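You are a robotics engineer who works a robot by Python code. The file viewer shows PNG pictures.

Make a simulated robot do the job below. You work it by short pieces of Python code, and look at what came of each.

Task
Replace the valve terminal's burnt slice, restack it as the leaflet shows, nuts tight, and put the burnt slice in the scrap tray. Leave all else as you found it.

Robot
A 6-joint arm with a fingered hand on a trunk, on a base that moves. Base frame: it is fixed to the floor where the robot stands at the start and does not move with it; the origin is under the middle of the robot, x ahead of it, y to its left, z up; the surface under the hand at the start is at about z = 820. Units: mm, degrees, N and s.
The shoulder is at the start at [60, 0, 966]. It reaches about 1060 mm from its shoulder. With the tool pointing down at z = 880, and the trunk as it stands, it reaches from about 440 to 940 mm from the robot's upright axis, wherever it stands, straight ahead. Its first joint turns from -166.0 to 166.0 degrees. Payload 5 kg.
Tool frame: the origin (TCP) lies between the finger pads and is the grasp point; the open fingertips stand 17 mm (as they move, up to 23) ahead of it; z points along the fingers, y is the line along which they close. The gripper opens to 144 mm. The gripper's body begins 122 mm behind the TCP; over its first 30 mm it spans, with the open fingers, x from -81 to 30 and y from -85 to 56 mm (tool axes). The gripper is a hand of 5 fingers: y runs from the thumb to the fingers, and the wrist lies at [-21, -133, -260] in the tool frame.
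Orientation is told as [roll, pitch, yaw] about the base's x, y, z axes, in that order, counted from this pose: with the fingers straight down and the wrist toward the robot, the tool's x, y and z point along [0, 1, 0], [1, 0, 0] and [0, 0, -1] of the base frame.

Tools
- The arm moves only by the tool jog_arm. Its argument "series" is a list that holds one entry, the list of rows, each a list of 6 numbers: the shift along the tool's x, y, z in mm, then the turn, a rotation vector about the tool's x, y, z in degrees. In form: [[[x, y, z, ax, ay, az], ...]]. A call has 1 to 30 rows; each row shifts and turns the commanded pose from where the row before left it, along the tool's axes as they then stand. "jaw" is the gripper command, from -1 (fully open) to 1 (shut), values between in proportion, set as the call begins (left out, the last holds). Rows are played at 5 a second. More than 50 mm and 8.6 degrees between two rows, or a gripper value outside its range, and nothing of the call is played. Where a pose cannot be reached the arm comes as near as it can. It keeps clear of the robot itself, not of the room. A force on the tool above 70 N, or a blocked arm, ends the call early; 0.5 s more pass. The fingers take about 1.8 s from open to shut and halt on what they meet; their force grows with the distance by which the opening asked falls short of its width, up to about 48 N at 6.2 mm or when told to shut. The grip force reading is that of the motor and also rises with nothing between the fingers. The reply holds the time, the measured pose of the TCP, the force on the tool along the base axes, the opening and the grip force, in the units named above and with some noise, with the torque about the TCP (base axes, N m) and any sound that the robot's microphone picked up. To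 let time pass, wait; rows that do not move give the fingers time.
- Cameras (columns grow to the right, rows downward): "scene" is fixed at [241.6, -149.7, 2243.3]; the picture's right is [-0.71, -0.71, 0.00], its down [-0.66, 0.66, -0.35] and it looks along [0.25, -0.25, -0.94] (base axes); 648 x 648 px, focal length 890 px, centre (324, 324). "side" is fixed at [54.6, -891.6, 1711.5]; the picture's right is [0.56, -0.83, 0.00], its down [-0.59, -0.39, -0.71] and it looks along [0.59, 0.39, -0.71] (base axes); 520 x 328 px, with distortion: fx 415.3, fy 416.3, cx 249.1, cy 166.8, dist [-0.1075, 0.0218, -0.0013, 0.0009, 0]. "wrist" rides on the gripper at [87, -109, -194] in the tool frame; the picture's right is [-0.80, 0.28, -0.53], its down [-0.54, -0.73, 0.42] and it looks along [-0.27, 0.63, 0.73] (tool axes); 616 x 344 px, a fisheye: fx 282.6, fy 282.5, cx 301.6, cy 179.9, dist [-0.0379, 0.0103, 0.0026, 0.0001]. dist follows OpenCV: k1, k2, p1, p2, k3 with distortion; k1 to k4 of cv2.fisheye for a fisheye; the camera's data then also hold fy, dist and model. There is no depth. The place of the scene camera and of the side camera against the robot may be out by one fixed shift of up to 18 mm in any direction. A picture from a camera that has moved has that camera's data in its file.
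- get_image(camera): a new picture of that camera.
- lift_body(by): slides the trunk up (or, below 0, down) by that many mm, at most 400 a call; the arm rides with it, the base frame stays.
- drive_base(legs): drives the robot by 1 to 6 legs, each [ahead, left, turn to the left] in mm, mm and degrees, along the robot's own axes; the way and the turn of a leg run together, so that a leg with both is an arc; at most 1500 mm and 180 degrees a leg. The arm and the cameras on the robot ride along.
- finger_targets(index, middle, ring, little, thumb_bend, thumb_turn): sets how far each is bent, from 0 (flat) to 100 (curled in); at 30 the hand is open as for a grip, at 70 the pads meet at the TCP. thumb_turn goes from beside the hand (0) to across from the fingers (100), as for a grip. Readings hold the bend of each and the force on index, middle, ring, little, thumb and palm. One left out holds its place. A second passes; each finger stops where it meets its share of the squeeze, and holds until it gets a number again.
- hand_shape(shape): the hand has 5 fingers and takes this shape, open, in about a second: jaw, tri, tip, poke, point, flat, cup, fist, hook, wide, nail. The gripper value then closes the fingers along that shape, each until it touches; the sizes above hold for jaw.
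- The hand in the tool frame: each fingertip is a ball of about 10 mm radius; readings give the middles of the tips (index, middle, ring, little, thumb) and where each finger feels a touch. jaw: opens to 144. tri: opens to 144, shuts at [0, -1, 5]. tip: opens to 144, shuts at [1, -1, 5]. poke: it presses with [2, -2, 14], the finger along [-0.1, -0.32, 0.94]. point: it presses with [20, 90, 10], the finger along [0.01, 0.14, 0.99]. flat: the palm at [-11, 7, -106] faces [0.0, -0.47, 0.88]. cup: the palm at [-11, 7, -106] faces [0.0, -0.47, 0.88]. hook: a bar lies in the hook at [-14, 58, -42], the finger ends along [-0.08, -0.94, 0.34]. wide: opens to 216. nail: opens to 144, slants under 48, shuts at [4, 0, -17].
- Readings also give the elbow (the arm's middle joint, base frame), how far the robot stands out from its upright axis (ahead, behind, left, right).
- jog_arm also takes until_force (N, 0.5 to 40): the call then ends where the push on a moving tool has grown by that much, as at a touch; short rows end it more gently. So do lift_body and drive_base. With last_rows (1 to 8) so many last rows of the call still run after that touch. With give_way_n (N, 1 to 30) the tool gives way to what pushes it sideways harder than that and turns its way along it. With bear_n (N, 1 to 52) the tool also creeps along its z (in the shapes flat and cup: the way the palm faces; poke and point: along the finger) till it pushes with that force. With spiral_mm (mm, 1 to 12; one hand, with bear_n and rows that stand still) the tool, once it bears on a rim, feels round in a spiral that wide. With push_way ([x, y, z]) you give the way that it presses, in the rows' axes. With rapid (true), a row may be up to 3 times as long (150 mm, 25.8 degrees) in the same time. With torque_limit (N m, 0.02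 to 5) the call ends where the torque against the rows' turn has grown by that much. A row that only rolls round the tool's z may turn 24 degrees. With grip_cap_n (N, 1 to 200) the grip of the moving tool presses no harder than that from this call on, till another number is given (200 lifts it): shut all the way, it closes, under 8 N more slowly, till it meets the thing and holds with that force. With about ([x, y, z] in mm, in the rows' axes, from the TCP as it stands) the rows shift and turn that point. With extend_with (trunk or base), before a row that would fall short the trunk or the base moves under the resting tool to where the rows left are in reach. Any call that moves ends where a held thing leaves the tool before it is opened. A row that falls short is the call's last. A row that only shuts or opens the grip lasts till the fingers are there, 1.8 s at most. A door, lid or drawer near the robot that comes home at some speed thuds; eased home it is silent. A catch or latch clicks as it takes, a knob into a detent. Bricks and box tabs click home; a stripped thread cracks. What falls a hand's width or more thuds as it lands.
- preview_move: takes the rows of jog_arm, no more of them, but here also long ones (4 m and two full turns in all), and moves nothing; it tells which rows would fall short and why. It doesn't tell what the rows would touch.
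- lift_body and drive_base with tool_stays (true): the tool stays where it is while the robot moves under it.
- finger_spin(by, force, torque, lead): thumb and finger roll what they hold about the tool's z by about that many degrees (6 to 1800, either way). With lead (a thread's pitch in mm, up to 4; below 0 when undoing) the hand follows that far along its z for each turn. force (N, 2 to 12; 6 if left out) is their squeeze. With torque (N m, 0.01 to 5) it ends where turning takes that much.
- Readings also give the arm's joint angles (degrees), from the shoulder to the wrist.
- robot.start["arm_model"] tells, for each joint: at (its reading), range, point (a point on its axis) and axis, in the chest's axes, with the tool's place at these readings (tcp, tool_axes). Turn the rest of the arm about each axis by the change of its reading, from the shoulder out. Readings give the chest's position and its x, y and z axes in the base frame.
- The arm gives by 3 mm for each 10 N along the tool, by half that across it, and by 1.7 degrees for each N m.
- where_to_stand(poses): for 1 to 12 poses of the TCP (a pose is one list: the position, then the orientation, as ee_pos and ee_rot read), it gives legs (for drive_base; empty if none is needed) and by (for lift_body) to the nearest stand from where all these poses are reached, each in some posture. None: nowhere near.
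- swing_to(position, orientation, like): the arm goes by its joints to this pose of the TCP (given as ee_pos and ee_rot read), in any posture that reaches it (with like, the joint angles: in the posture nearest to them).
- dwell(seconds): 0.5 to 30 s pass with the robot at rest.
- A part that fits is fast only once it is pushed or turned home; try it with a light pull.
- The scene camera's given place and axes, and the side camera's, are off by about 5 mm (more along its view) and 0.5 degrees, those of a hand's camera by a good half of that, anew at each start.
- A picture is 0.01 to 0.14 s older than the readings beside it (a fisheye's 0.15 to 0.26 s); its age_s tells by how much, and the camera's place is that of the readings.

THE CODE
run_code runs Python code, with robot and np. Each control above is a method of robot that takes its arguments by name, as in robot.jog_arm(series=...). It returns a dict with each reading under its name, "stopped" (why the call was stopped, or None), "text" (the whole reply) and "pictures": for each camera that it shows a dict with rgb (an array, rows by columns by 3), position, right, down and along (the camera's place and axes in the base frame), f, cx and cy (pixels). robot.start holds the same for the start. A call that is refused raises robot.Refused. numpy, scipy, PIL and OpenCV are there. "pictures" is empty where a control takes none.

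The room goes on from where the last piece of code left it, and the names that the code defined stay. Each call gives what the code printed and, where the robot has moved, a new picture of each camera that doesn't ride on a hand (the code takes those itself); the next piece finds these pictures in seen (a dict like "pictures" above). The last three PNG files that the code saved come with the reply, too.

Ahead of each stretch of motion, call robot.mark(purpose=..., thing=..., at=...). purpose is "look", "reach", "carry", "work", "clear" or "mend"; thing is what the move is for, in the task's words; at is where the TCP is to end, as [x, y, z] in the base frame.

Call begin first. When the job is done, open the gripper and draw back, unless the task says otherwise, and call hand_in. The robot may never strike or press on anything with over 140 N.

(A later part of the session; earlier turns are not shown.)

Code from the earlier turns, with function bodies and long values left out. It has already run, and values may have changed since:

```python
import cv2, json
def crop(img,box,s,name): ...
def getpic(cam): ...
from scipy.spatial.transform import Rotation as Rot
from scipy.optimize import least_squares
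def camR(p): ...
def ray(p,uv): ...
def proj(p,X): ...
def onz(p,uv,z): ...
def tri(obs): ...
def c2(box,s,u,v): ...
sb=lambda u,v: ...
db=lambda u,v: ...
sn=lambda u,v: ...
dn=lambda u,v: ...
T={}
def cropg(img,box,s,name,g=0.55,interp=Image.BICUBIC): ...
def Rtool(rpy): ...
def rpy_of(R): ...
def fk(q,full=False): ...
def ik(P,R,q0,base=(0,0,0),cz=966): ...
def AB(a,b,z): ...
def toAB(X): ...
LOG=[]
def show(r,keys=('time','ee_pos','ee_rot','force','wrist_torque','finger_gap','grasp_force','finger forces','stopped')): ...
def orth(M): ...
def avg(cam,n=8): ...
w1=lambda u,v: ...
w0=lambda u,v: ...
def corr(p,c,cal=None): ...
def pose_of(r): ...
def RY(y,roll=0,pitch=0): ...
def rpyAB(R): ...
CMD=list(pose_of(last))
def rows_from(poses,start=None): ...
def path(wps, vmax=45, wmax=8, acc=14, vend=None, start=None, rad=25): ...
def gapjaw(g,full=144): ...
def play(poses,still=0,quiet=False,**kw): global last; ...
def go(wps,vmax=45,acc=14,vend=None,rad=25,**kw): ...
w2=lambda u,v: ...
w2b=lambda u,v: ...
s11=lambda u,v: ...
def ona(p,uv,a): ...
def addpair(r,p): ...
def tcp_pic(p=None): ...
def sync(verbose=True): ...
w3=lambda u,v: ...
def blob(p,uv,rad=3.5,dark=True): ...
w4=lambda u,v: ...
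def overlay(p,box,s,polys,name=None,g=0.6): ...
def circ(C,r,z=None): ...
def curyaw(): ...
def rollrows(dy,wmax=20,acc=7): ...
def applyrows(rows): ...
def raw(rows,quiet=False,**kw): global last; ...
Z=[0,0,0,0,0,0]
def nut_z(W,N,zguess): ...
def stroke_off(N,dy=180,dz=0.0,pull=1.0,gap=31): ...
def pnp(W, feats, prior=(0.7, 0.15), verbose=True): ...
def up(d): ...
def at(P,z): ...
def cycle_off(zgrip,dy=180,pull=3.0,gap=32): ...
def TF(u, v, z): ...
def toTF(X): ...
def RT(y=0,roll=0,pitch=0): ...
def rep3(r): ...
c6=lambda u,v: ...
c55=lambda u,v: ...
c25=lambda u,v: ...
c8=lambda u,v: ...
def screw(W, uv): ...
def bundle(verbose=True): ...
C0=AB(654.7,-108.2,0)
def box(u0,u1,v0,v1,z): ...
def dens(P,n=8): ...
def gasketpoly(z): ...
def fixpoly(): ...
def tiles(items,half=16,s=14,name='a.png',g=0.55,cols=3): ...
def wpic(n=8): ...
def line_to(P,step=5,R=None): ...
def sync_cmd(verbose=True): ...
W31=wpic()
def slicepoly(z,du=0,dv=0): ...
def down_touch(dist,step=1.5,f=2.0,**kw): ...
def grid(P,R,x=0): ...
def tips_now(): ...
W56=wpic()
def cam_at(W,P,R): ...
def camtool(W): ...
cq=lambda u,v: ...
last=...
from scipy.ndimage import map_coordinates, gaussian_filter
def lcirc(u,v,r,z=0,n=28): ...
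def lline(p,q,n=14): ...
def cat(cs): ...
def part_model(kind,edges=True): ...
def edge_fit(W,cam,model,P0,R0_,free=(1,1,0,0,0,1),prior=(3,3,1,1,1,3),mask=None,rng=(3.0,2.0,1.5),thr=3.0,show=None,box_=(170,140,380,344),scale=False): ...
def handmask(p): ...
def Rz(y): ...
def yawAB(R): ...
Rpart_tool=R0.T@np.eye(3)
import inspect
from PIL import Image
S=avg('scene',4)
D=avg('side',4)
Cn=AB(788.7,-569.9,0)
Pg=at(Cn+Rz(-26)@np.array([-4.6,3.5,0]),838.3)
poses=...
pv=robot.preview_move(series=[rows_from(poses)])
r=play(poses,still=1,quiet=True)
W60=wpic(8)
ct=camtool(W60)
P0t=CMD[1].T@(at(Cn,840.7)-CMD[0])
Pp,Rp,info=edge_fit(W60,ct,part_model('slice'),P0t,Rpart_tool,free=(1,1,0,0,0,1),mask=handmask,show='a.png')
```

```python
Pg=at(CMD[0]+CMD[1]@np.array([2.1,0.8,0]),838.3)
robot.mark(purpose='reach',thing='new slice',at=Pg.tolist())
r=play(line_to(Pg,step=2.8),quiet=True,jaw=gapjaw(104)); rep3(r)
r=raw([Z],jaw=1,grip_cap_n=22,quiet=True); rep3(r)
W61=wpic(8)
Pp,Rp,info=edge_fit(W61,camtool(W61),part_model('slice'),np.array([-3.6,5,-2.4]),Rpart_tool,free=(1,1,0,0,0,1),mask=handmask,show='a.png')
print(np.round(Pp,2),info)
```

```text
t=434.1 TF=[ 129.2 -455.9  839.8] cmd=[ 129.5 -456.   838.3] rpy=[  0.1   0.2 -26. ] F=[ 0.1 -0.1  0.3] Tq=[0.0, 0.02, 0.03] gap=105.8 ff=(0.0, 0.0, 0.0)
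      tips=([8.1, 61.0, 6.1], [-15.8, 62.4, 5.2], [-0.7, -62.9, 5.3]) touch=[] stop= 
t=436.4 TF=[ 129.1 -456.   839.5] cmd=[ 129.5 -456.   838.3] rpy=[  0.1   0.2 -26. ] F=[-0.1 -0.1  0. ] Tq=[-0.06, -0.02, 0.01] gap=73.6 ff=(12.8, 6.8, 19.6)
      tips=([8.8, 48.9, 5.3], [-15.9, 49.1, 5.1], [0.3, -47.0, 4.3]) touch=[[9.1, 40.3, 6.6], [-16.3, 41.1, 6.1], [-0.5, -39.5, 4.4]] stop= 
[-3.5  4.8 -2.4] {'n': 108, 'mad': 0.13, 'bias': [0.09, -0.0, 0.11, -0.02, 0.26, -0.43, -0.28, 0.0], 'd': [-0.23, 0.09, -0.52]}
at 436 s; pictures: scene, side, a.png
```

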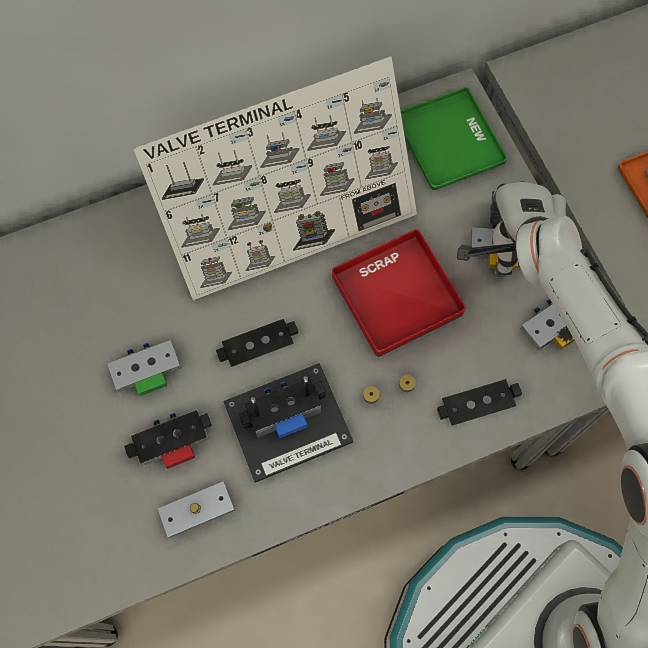

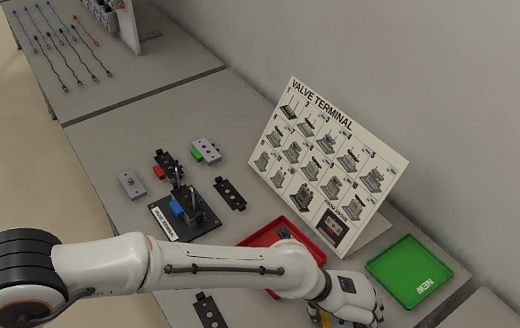

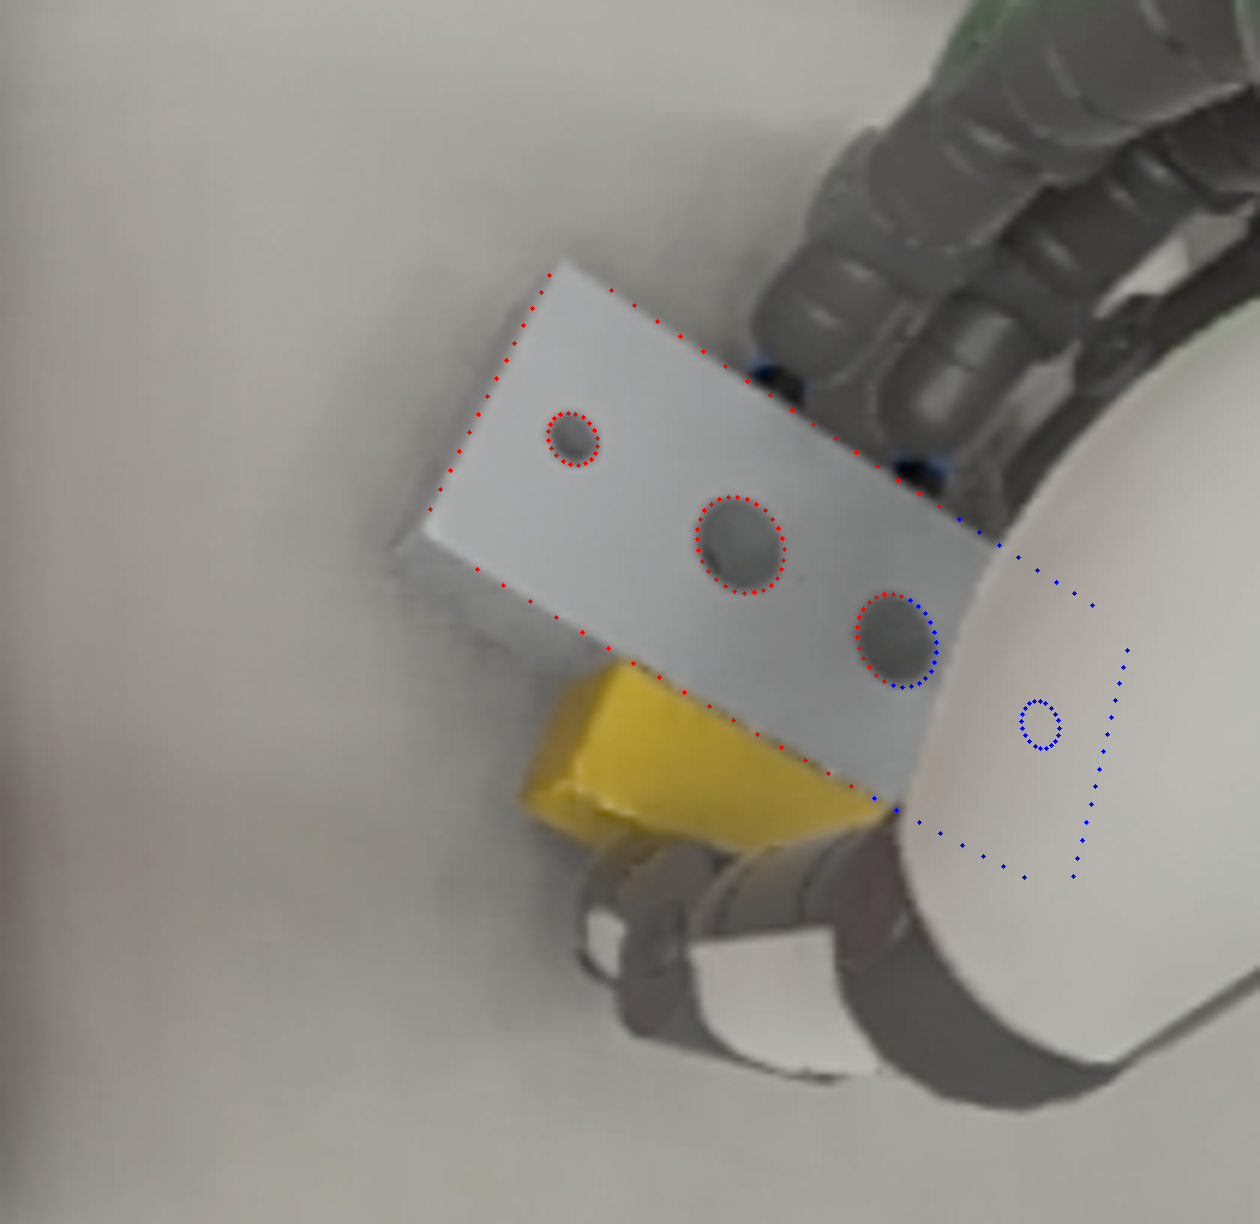

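```python
Ph=TF(-4.6,3.5,991)
robot.mark(purpose='carry',thing='new slice',at=TF(-4.6,3.5,892.5).tolist())
poses=path([(CMD[0]+[0,0,45],CMD[1]),(TF(10,-150,1006),RT(-3)),(TF(-4.6,3.5,1004),RT(0)),(Ph,RT(0))],vmax=45,acc=11,vend=4,rad=30)
print(len(poses),[np.round(toTF(p)).tolist() for p,_ in poses[-8:]])
pv=robot.preview_move(series=[rows_from(poses)]); print(pv['text'][:30])
if pv['text'].startswith('every row'):
    r=play(poses,still=3,quiet=True); rep3(r)
    W62=wpic(10)
    Pp,Rp,info=edge_fit(W62,camtool(W62),part_model('slice'),np.array([-3.6,5,-2.4]),Rpart_tool,free=(1,1,0,0,0,1),mask=handmask)
    print(np.round(Pp,2),info)
    Pq,Rq,info=edge_fit(W56,camtool(W56),part_model('slice'),np.array([-3.6,5,-2.4]),Rpart_tool,free=(1,1,0,0,0,1),mask=handmask)
    print('ref',np.round(Pq,2),info, toTF(W56['cmd'][0]))
    cropg(W62['rgb'],(130,100,430,344),4,'a.png'); cropg(W56['rgb'],(130,100,430,344),4,'b.png')
```

```text
17 [[23.0, -183.0, 993.0], [11.0, -144.0, 1004.0], [6.0, -103.0, 1005.0], [1.0, -61.0, 1005.0], [-2.0, -26.0, 1004.0], [-4.0, -1.0, 1004.0], [-5.0, 3.0, 995.0], [-5.0, 3.0, 991.0]]
every row is in reach
fingerti
t=441.2 TF=[ -4.7   3.5 990.2] cmd=[ -4.6   3.5 991. ] rpy=[0.2 0.2 0.3] F=[ 0.1 -0.  -1.5] Tq=[0.03, 0.0, 0.0] gap=73.1 ff=(12.4, 6.3, 18.9)
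      tips=([7.8, 47.1, 7.0], [-15.6, 47.9, 6.3], [0.3, -47.0, 4.3]) touch=[[8.2, 41.3, 6.2], [-16.1, 40.7, 7.0], [-0.2, -38.1, 3.9]] stop= 
[-3.8  4.5 -2.4] {'n': 107, 'mad': 0.18, 'bias': [0.15, 0.0, 0.27, -0.38, 0.12, -0.39, -0.6, 0.0], 'd': [-0.45, -0.2, -1.34]}
ref [-3.5  5.  -2.4] {'n': 99, 'mad': 0.1, 'bias': [0.09, 0.0, 0.15, 0.14, -0.1, 0.07, -0.1, 0.0], 'd': [-0.03, 0.05, 0.47]} [ -4.6   3.5 992. ]
at 441 s; pictures: scene, side, a.png, b.png
```

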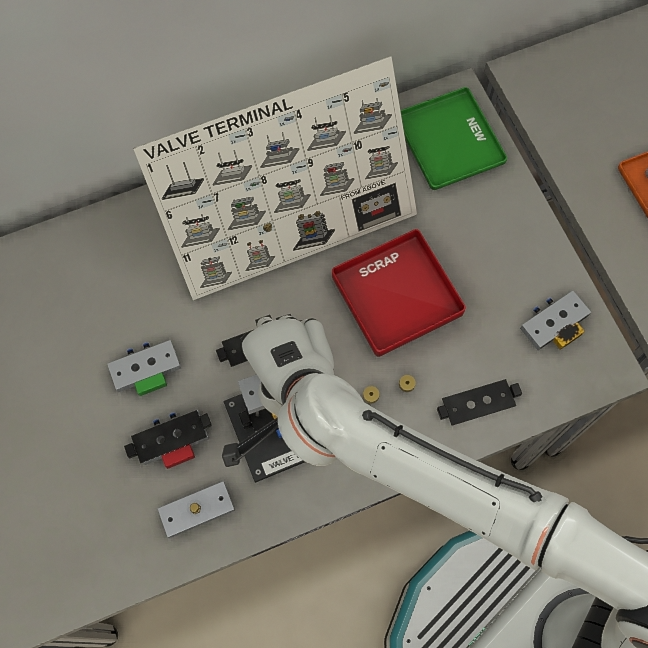

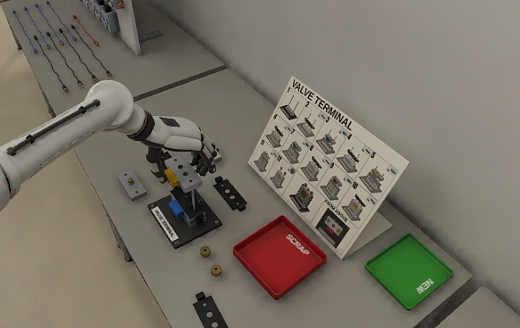

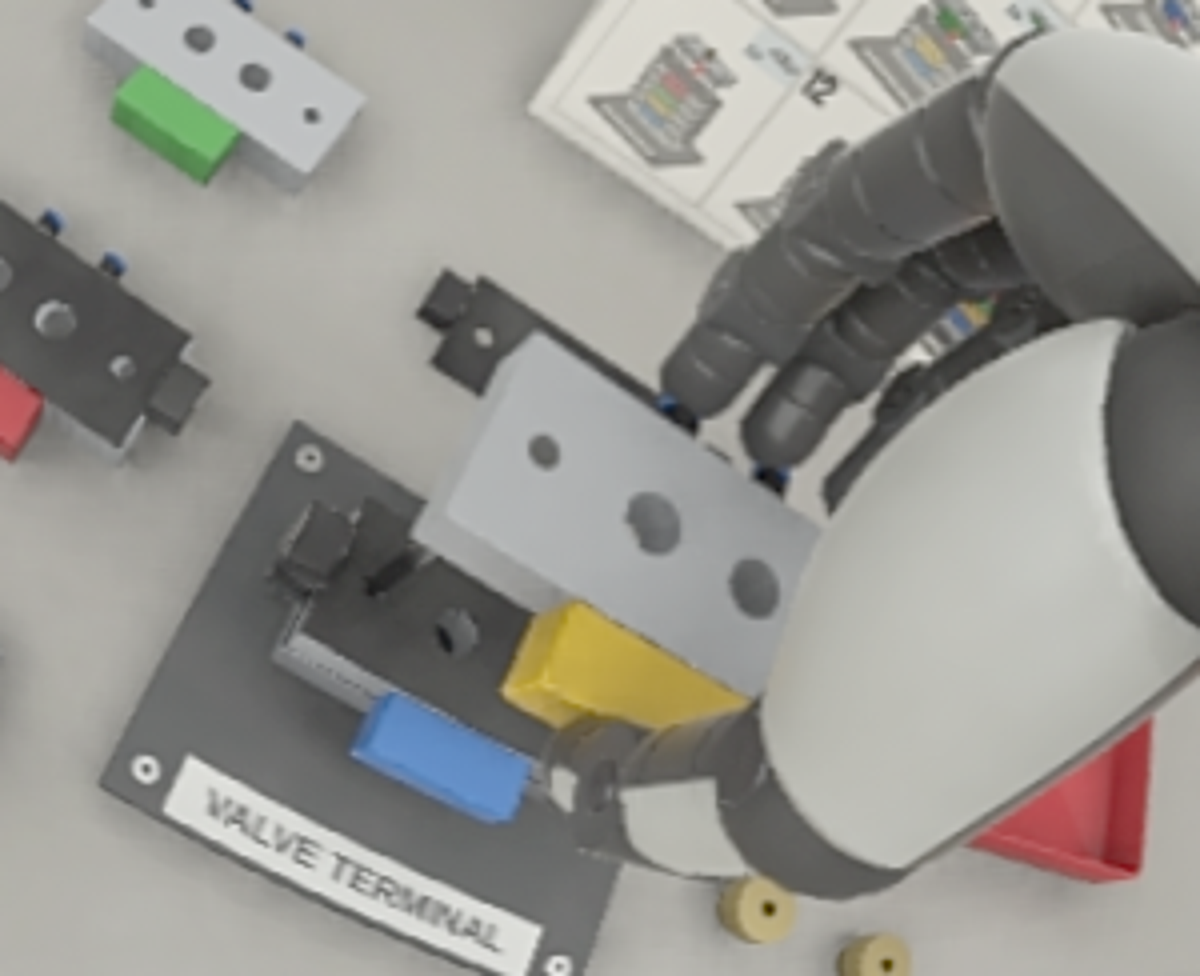

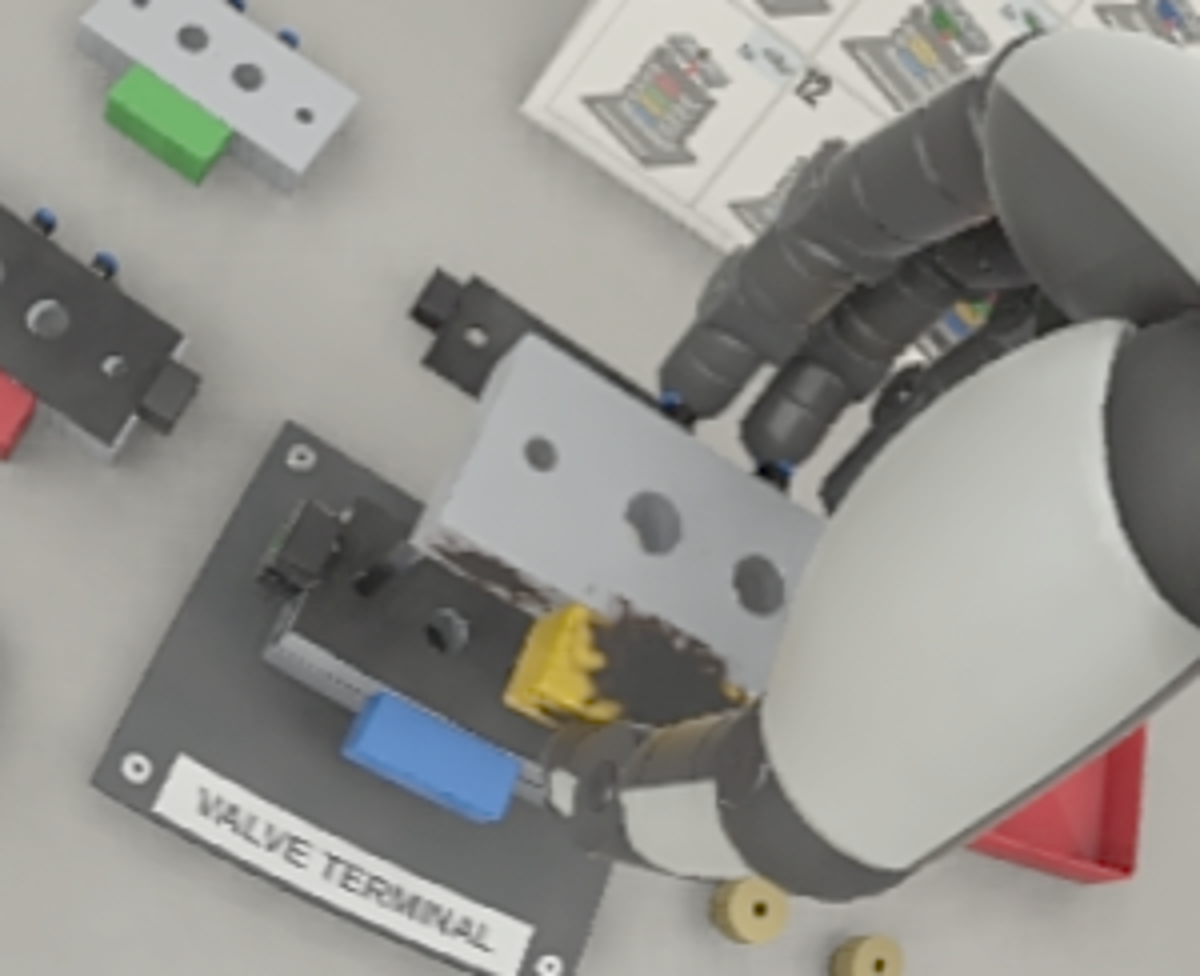

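```python
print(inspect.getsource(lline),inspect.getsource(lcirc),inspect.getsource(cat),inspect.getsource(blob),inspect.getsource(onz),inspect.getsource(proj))
print({k:np.round(toTF(v),2).tolist() for k,v in T.items()})
def slice_model(h=20):
    cs=[lcirc(0,42,3.7,0,20),lcirc(0,14,7,0),lcirc(0,-14,7,0),lline((24,-55,0),(24,55,0),24),lline((-24,-55,0),(-24,55,0),24),lline((-24,55,0),(24,55,0)),
        lline((-24,55,-h),(24,55,-h),14),lline((-24,30,-h),(-24,55,-h),10),lline((-24,55,-h),(-24,55,0),6)]
    return cat(cs)
for nm,W_ in (('W56',W56),('W61',W61),('W62',W62)):
    Pp,Rp,info=edge_fit(W_,camtool(W_),slice_model(),np.array([-3.6,5,-2.4]),Rpart_tool,free=(1,1,1,1,1,1),prior=(3,3,1.5,3,3,3),mask=handmask,thr=1.5,show='a.png' if nm=='W62' else 'b.png' if nm=='W56' else None)
    print(nm,np.round(Pp,2),info, 'bottom holes',np.round(Pp+Rp@[0,42,-20],2),np.round(Pp+Rp@[0,-42,-20],2))
cropg(W62['rgb'],(0,0,616,344),2,'c.png')
```

```text
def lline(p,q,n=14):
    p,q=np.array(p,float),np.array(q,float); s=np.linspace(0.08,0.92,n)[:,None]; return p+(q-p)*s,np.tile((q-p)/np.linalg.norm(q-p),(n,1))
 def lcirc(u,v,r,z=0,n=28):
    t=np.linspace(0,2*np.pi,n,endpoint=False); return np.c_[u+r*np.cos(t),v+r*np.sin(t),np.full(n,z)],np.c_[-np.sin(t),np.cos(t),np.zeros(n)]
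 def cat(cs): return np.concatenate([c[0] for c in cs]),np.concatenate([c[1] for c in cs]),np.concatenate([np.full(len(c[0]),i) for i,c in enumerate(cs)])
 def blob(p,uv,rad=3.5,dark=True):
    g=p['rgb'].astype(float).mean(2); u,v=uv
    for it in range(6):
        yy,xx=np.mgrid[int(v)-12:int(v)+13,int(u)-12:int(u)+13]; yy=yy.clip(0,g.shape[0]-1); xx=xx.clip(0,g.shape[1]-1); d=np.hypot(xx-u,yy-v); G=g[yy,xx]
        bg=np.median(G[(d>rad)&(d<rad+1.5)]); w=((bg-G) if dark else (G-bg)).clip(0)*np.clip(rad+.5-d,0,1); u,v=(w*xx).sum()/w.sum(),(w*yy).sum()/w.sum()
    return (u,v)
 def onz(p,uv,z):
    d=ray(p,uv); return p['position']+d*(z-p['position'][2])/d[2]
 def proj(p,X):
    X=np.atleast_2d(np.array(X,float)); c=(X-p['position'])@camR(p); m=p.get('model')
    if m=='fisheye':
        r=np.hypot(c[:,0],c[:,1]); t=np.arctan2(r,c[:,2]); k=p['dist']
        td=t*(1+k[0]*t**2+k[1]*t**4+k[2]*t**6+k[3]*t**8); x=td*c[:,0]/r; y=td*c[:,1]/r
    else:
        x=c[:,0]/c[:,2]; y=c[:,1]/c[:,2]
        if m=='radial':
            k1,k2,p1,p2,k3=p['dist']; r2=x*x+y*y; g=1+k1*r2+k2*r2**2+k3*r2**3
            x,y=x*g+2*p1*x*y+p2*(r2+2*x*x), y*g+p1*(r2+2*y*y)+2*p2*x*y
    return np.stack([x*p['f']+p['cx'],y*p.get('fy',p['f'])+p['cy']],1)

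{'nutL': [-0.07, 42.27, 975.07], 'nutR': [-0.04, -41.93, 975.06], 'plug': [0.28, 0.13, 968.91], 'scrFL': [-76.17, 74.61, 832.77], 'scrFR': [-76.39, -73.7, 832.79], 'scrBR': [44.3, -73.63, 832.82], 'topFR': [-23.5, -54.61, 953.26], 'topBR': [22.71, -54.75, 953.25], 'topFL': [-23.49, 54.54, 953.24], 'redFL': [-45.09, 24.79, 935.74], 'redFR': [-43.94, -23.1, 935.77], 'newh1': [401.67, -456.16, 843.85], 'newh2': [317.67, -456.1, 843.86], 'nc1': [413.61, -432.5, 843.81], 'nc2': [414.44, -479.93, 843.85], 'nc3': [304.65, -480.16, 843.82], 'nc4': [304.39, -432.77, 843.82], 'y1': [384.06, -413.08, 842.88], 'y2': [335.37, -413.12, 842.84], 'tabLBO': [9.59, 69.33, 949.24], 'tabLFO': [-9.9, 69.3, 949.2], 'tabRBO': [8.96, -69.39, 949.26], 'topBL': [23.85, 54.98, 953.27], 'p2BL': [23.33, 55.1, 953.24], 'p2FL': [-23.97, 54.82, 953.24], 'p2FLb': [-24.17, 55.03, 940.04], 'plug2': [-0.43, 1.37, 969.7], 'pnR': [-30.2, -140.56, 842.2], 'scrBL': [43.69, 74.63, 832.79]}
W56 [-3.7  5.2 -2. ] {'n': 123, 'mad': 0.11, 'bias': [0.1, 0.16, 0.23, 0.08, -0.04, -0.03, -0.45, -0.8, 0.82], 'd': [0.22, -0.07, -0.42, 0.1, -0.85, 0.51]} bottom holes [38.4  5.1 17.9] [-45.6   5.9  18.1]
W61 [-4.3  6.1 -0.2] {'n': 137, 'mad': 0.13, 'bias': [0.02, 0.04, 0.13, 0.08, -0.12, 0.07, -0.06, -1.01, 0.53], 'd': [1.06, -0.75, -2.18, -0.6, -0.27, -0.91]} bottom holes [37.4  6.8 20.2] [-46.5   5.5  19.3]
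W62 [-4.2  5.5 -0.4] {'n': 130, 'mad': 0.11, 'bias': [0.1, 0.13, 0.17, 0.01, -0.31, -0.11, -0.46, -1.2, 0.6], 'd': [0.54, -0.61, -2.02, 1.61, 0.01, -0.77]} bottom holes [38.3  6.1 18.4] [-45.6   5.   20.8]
at 441 s; pictures: b.png, a.png, c.png
```

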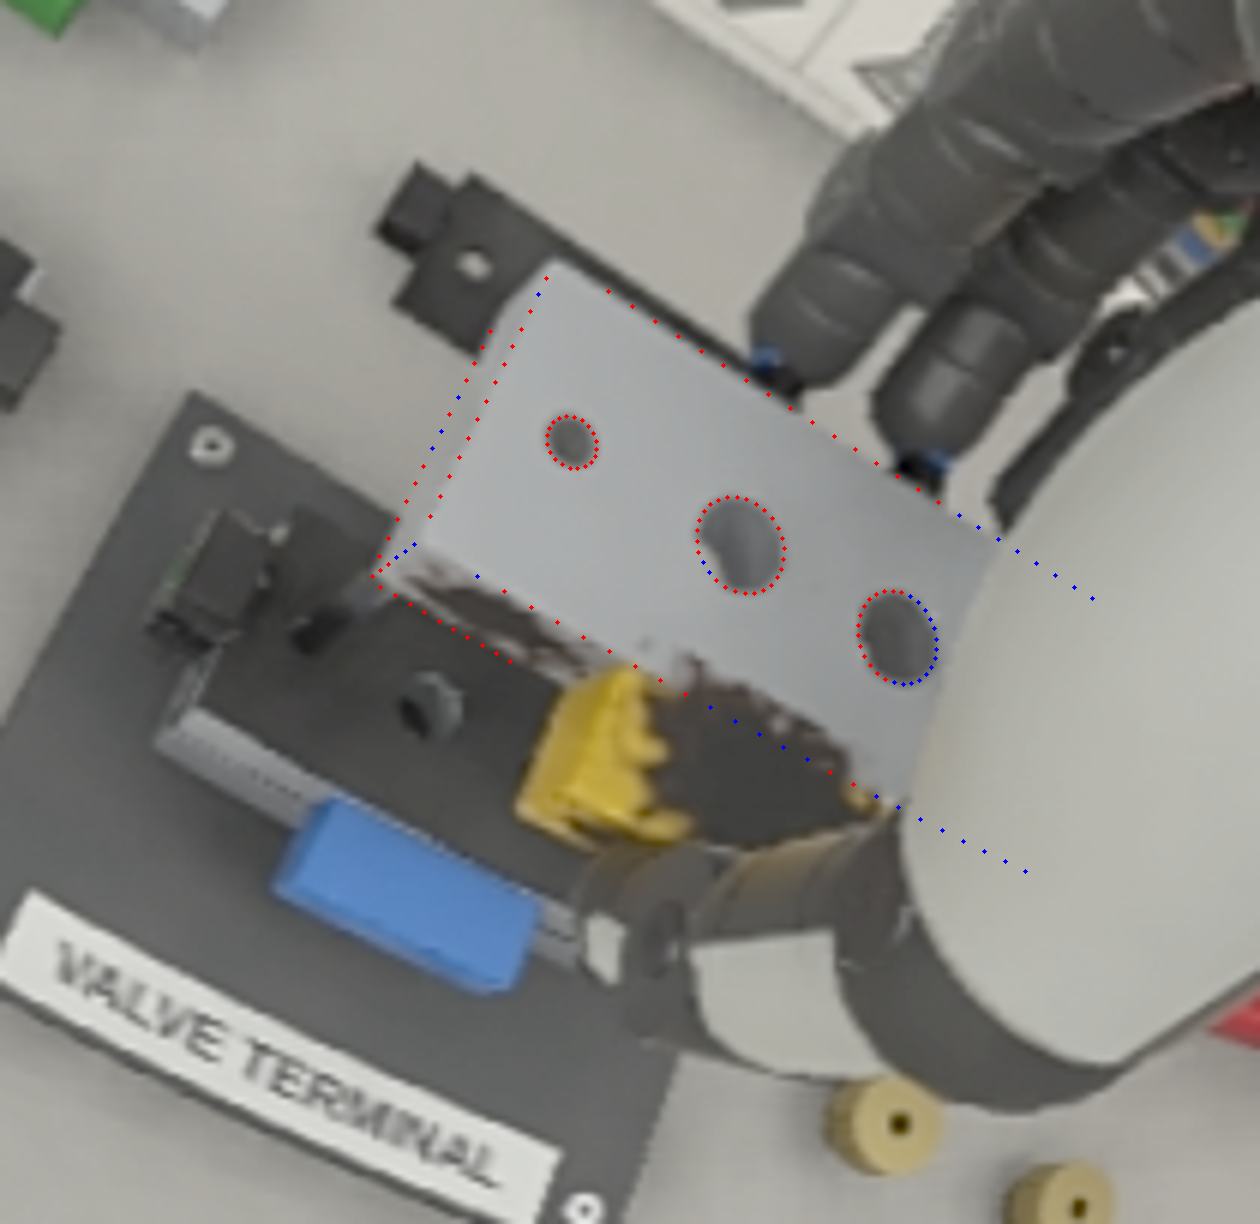

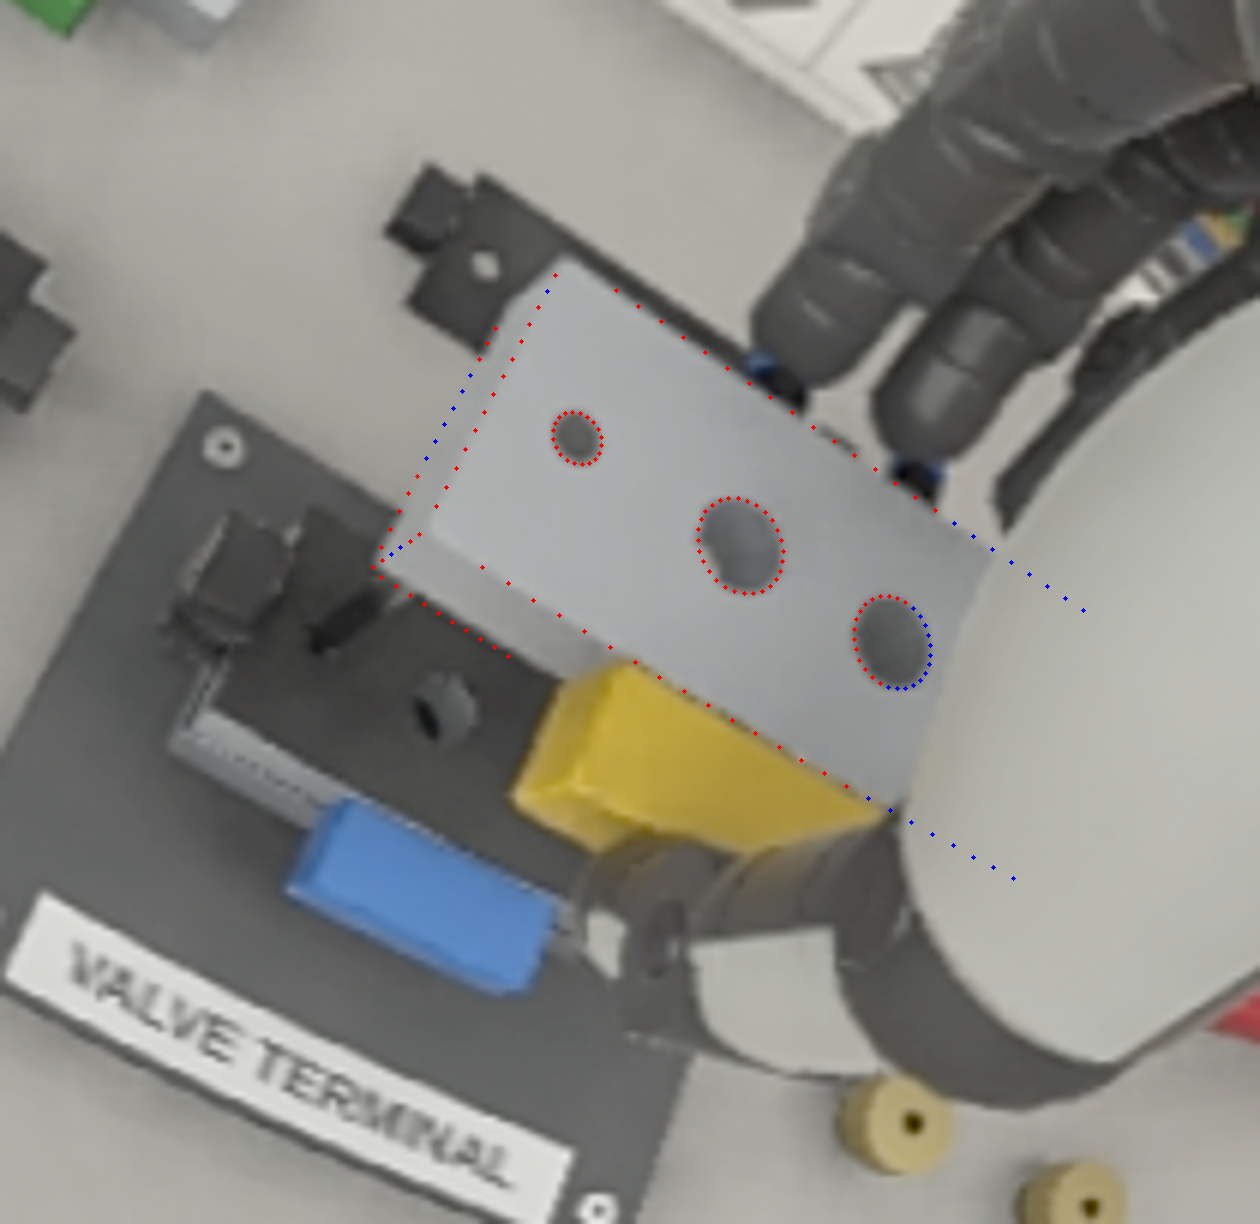

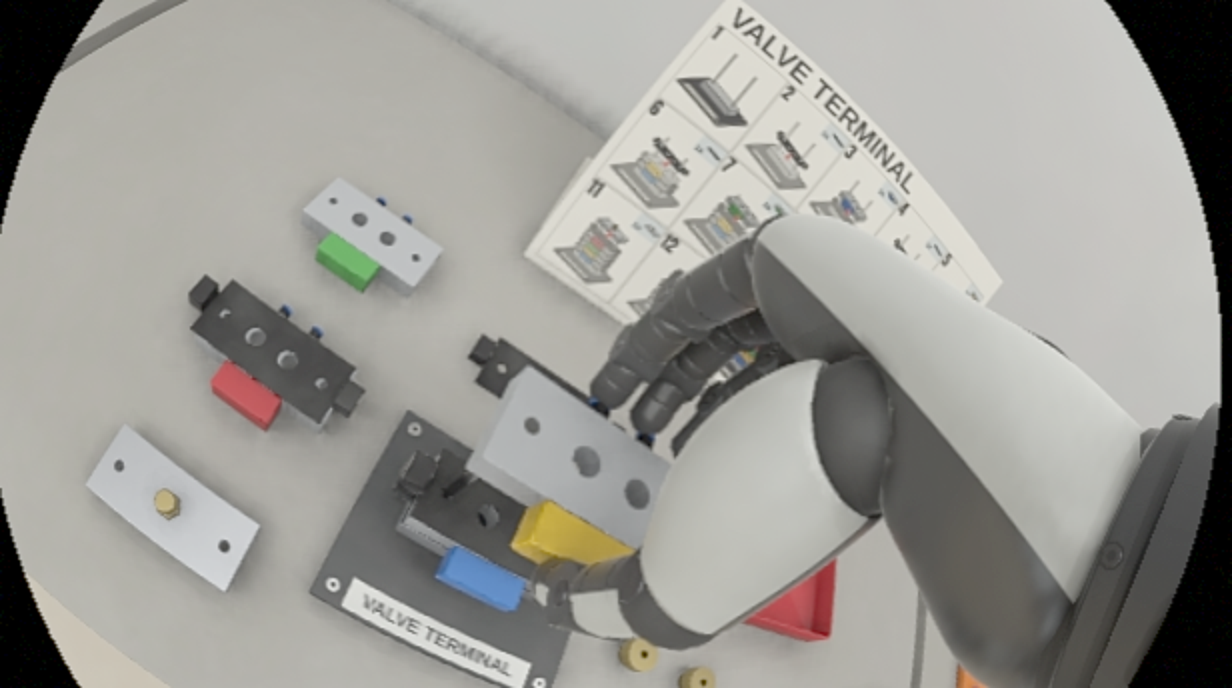

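```python
import re
Wn=sorted([k for k in globals() if re.fullmatch(r'W\d+',k) and isinstance(globals()[k],dict)],key=lambda s:int(s[1:]))
for k in Wn:
    w=globals()[k]
    if 'cmd' in w: print(k,np.round(toTF(w['cmd'][0]),1).tolist(),rpyAB(w['cmd'][1]).round(1).tolist())
Sc=corr(S,'scene'); Dc=corr(D,'side')
LF=[]
for s,d in (((267,297),(731,188)),((783,114),(1022,406)),((833,428),(857,646)),((387,600),(619,408))):
    X=tri([(Sc,((s[0]+.5)/2-.5,(s[1]+.5)/2-.5)),(Dc,((d[0]+.5)/2.5-.5,(d[1]+.5)/2.5-.5))]); print(X)
```

```text
W23 [0.0, -0.5, 980.0] [0.0, 0.0, 90.4]
W24 [0.0, -0.5, 953.5] [0.0, 0.0, 90.4]
W25 [0.0, -0.5, 953.5] [0.0, 0.0, 90.4]
W26 [0.0, 0.0, 986.0] [0.0, 0.0, 90.4]
W27 [0.3, -0.0, 953.0] [0.0, 0.0, 90.4]
W28 [0.3, -0.0, 989.0] [0.0, 0.0, 90.4]
W29 [130.3, -0.8, 839.7] [0.0, 0.0, 90.4]
W30 [129.8, -0.7, 839.4] [0.0, 0.0, 90.4]
W31 [-5.0, -0.0, 990.0] [0.0, 0.0, 0.5]
W32 [-6.0, 0.0, 934.0] [0.0, 0.0, 0.5]
W33 [-5.0, 0.3, 990.0] [0.0, 0.0, 0.5]
W34 [26.8, 183.3, 837.0] [0.0, 0.0, 0.5]
W35 [26.8, 183.3, 837.0] [0.0, 0.0, 0.5]
W36 [0.0, 0.0, 950.0] [0.0, 0.0, 90.4]
W37 [0.0, 2.5, 931.0] [0.0, 0.0, 90.4]
W38 [0.0, 2.5, 989.0] [0.0, 0.0, 90.4]
W39 [31.0, 185.7, 855.1] [0.0, 0.0, 90.4]
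W40 [31.0, 185.7, 855.1] [0.0, 0.0, 90.4]
W41 [-5.0, -0.0, 913.5] [0.0, 0.0, 0.5]
W42 [-5.0, -0.0, 986.0] [0.0, 0.0, 0.5]
W43 [-5.0, -0.0, 913.5] [0.0, 0.0, 0.5]
W44 [-5.0, -0.0, 920.5] [0.0, 0.0, 0.5]
W45 [-6.2, -0.0, 993.0] [0.0, 0.0, 0.8]
W46 [153.1, 184.8, 841.3] [0.0, 0.0, 0.5]
W47 [153.1, 184.8, 841.3] [0.0, 0.0, 0.5]
W48 [3.5, 0.5, 935.0] [0.0, 0.0, 90.4]
W49 [4.7, -1.1, 910.0] [0.0, 0.0, 90.4]
W50 [3.7, 0.3, 910.0] [0.0, 0.0, 90.4]
W51 [3.5, 1.2, 989.0] [0.0, 0.0, 90.4]
W52 [-103.2, -300.2, 836.0] [0.0, 0.0, 85.5]
W53 [-103.2, -300.2, 836.0] [0.0, 0.0, 85.5]
W54 [-5.0, 3.5, 892.0] [0.0, 0.0, 0.5]
W55 [-5.0, 3.5, 892.0] [0.0, 0.0, 0.5]
W56 [-4.6, 3.5, 992.0] [0.0, 0.0, 0.5]
W57 [-34.6, -477.0, 837.3] [0.0, 0.0, 12.5]
W58 [355.7, -454.6, 880.0] [0.0, 0.0, 0.4]
W59 [360.0, -454.6, 845.0] [0.0, 0.0, 0.5]
W60 [127.8, -457.6, 846.0] [0.0, 0.0, -26.0]
W61 [129.5, -456.0, 838.3] [0.0, 0.0, -26.0]
W62 [-4.6, 3.5, 991.0] [0.0, 0.0, 0.5]
(array([ 952.8, -435.5, 1087. ]), [0.16807221769232536, 0.16807221769249023])
(array([ 793.7, -823.8, 1085.4]), [0.7175826129331552, 0.7175826129333559])
(array([ 656.9, -768. ,  828.9]), [2.202824543611301, 2.20282454361153])
(array([ 812.2, -378.8,  827.8]), [0.1022203674318478, 0.10222036743172716])
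at 441 s; pictures: none, as the robot has not moved
```

```python
LFC=np.array([[952.8,-435.5,1087.],[793.7,-823.8,1085.4],[656.9,-768.,828.9],[812.2,-378.8,827.8]])
LFn=np.linalg.svd(LFC-LFC.mean(0))[2][2]
def inpoly(poly,uv): return cv2.pointPolygonTest(np.asarray(poly,np.float32),(float(uv[0]),float(uv[1])),True)
def dense(P,n=8): P=np.array(P,float); return np.concatenate([P[i]+(P[(i+1)%len(P)]-P[i])*np.linspace(0,1,n,endpoint=False)[:,None] for i in range(len(P))])
def gray(W): 
    g=W['rgb'].astype(np.float32).mean(2); g=g-gaussian_filter(g,6); return g
def patches(cam,W,regions,excl):
    # regions: list of (poly3d, point, normal); returns features with 3D points and plane
    g=W['rgb'].mean(2).astype(np.uint8); F=[]
    for poly,p0,n in regions:
        m=np.zeros(g.shape,np.uint8); cv2.fillPoly(m,[np.round(proj(cam,dense(poly))).astype(np.int32)],255)
        m=cv2.dilate(m,np.ones((5,5),np.uint8)); m[excl>0]=0; m[:7]=0; m[-6:]=0
        c=cv2.goodFeaturesToTrack(g,40,0.03,6,mask=m,blockSize=5)
        if c is None: continue
        for uv in c[:,0]:
            yy,xx=np.mgrid[-4:5,-4:5]; U=np.c_[xx.ravel()+uv[0],yy.ravel()+uv[1]]
            X=[]
            for u in U:
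                d=ray(cam,u); X.append(cam['position']+d*((p0-cam['position'])@n)/(d@n))
            v=map_coordinates(gaussian_filter(W['rgb'].astype(float).mean(2),0.6),[U[:,1],U[:,0]],order=1)
            F.append((np.array(X),(v-v.mean())/v.std()))
    return F
def rect(u0,u1,v0,v1,z): return [TF(u0,v0,z),TF(u0,v1,z),TF(u1,v1,z),TF(u1,v0,z)]
Zu=np.array([0,0,1.])
def pcam(cam,x):
    q=dict(cam); c=TF(0,0,968); dR=Rot.from_rotvec(np.radians(x[3:])).as_matrix()
    q['position']=c+dR@(cam['position']-c)+x[:3]; q['right'],q['down'],q['along']=(dR@camR(cam)).T; return q
def locate(W,cam,F,excl=None,verbose=True):
    g=gaussian_filter(W['rgb'].astype(float).mean(2),0.6); x=np.zeros(6); w=np.hanning(11)[1:-1]; w=np.outer(w,w).ravel()**0.5
    for rg,st in ((4,0.5),(1,0.1)):
        c=pcam(cam,x); obs=[]
        s=np.arange(-rg,rg+1e-6,st); DU,DV=[a.ravel() for a in np.meshgrid(s,s)]
        for X,v in F:
            U=proj(c,X); cu=U[40]
            if not(8<cu[0]<608 and 6<cu[1]<338): continue
            if excl is not None and excl[int(cu[1]),int(cu[0])]: continue
            V=map_coordinates(g,[U[None,:,1]+DV[:,None],U[None,:,0]+DU[:,None]],order=1,mode='nearest')
            a=(v-(v*w).sum()/w.sum()); V=V-(V*w).sum(1,keepdims=True)/w.sum()
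            n=(V*a*w).sum(1)/np.sqrt((V*V*w).sum(1)*(a*a*w).sum()+1e-9); i=n.argmax()
            if n[i]>0.88 and max(abs(DU[i]),abs(DV[i]))<rg-1e-6: obs.append((X[40],cu+[DU[i],DV[i]]))
        X=np.array([o[0] for o in obs]); U=np.array([o[1] for o in obs])
        f=lambda x:np.r_[((proj(pcam(cam,x),X)-U)/0.15).ravel(),x[:3]/3,x[3:]/0.7]
        sol=least_squares(f,x,loss='cauchy',f_scale=1.5); x=sol.x
    e=np.linalg.norm((proj(pcam(cam,x),X)-U),axis=1); cov=np.linalg.inv(sol.jac.T@sol.jac)
    if verbose: print('locate n',len(X),'med',np.round(np.median(e),2),'dP',np.round(toTF(C0+x[:3])[:2],2).tolist(),round(x[2],2),'dR',np.round(toAB(x[3:]),2).tolist(),'sd',np.round(np.sqrt(np.diag(cov)),2).tolist())
    return pcam(cam,x)
Cref=cam_at(W56,*W56['cmd'])
ex=np.zeros((344,616),np.uint8)
cv2.fillPoly(ex,[np.array([(228,232),(262,176),(292,186),(305,165),(340,130),(385,100),(420,100),(616,200),(616,344),(420,344),(415,322),(330,326),(262,312),(255,280)])],255)
REG=[(list(LFC),LFC.mean(0),LFn),
     (rect(-88,-55,-86,86,832.5),TF(0,0,832.5),Zu),(rect(34,55,60,86,832.5),TF(0,0,832.5),Zu),
     (rect(-93-24,-93+24,185.7-55,185.7+55,834),TF(0,0,834),Zu),
     (rect(6,55,115,255,842),TF(0,0,842),Zu),(rect(116,185,130,240,840.7),TF(0,0,840.7),Zu),
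     (rect(-45,-18,-215,-128,842.6),TF(0,0,842.6),Zu),(rect(106,154,30,70,823),TF(0,0,823),Zu),
     (rect(-45,-24,0,25,872),TF(0,0,872),Zu)]
F0=patches(Cref,W56,REG,ex); print(len(F0))
im=np.array(cropg(W56['rgb'],(0,0,616,344),2,None))
for X,v in F0: cv2.circle(im,tuple(np.round(proj(Cref,X[40])[0]*2+.5).astype(int).tolist()),2,(255,0,0),-1)
Image.fromarray(im).save('a.png')
CL={}
for k in ('W20','W31','W33','W42','W45','W56','W62'):
    w=globals()[k]
    c0=cam_at(w,*w['cmd']) if 'cmd' in w else corr(w,'wrist')
    print(k,end=' '); CL[k]=locate(w,c0,F0)
cropg(W31['rgb'],(130,100,430,344),4,'b.png')
```

```text
118
W20 locate n 63 med 0.07 dP [0.64, 1.18] -0.27 dR [0.01, -0.15, 0.28] sd [0.08, 0.07, 0.22, 0.03, 0.04, 0.02]
W31 locate n 74 med 0.07 dP [-0.29, 1.47] -0.64 dR [-0.08, -0.13, 0.12] sd [0.05, 0.07, 0.13, 0.03, 0.03, 0.02]
W33 locate n 79 med 0.07 dP [-0.5, 1.49] -1.13 dR [-0.07, -0.13, 0.1] sd [0.05, 0.07, 0.12, 0.03, 0.02, 0.01]
W42 locate n 98 med 0.07 dP [-0.87, 0.5] -0.37 dR [-0.2, -0.11, 0.06] sd [0.04, 0.06, 0.12, 0.02, 0.03, 0.01]
W45 locate n 99 med 0.07 dP [-1.13, 0.48] -0.88 dR [-0.26, -0.03, 0.23] sd [0.05, 0.06, 0.1, 0.02, 0.02, 0.01]
W56 locate n 118 med 0.0 dP [0.0, 0.0] 0.0 dR [0.0, 0.0, 0.0] sd [0.04, 0.05, 0.08, 0.02, 0.02, 0.01]
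W62 locate n 116 med 0.08 dP [-0.73, 2.22] -0.07 dR [0.13, 0.11, -0.01] sd [0.04, 0.06, 0.1, 0.02, 0.02, 0.01]
at 441 s; pictures: a.png, b.png
```

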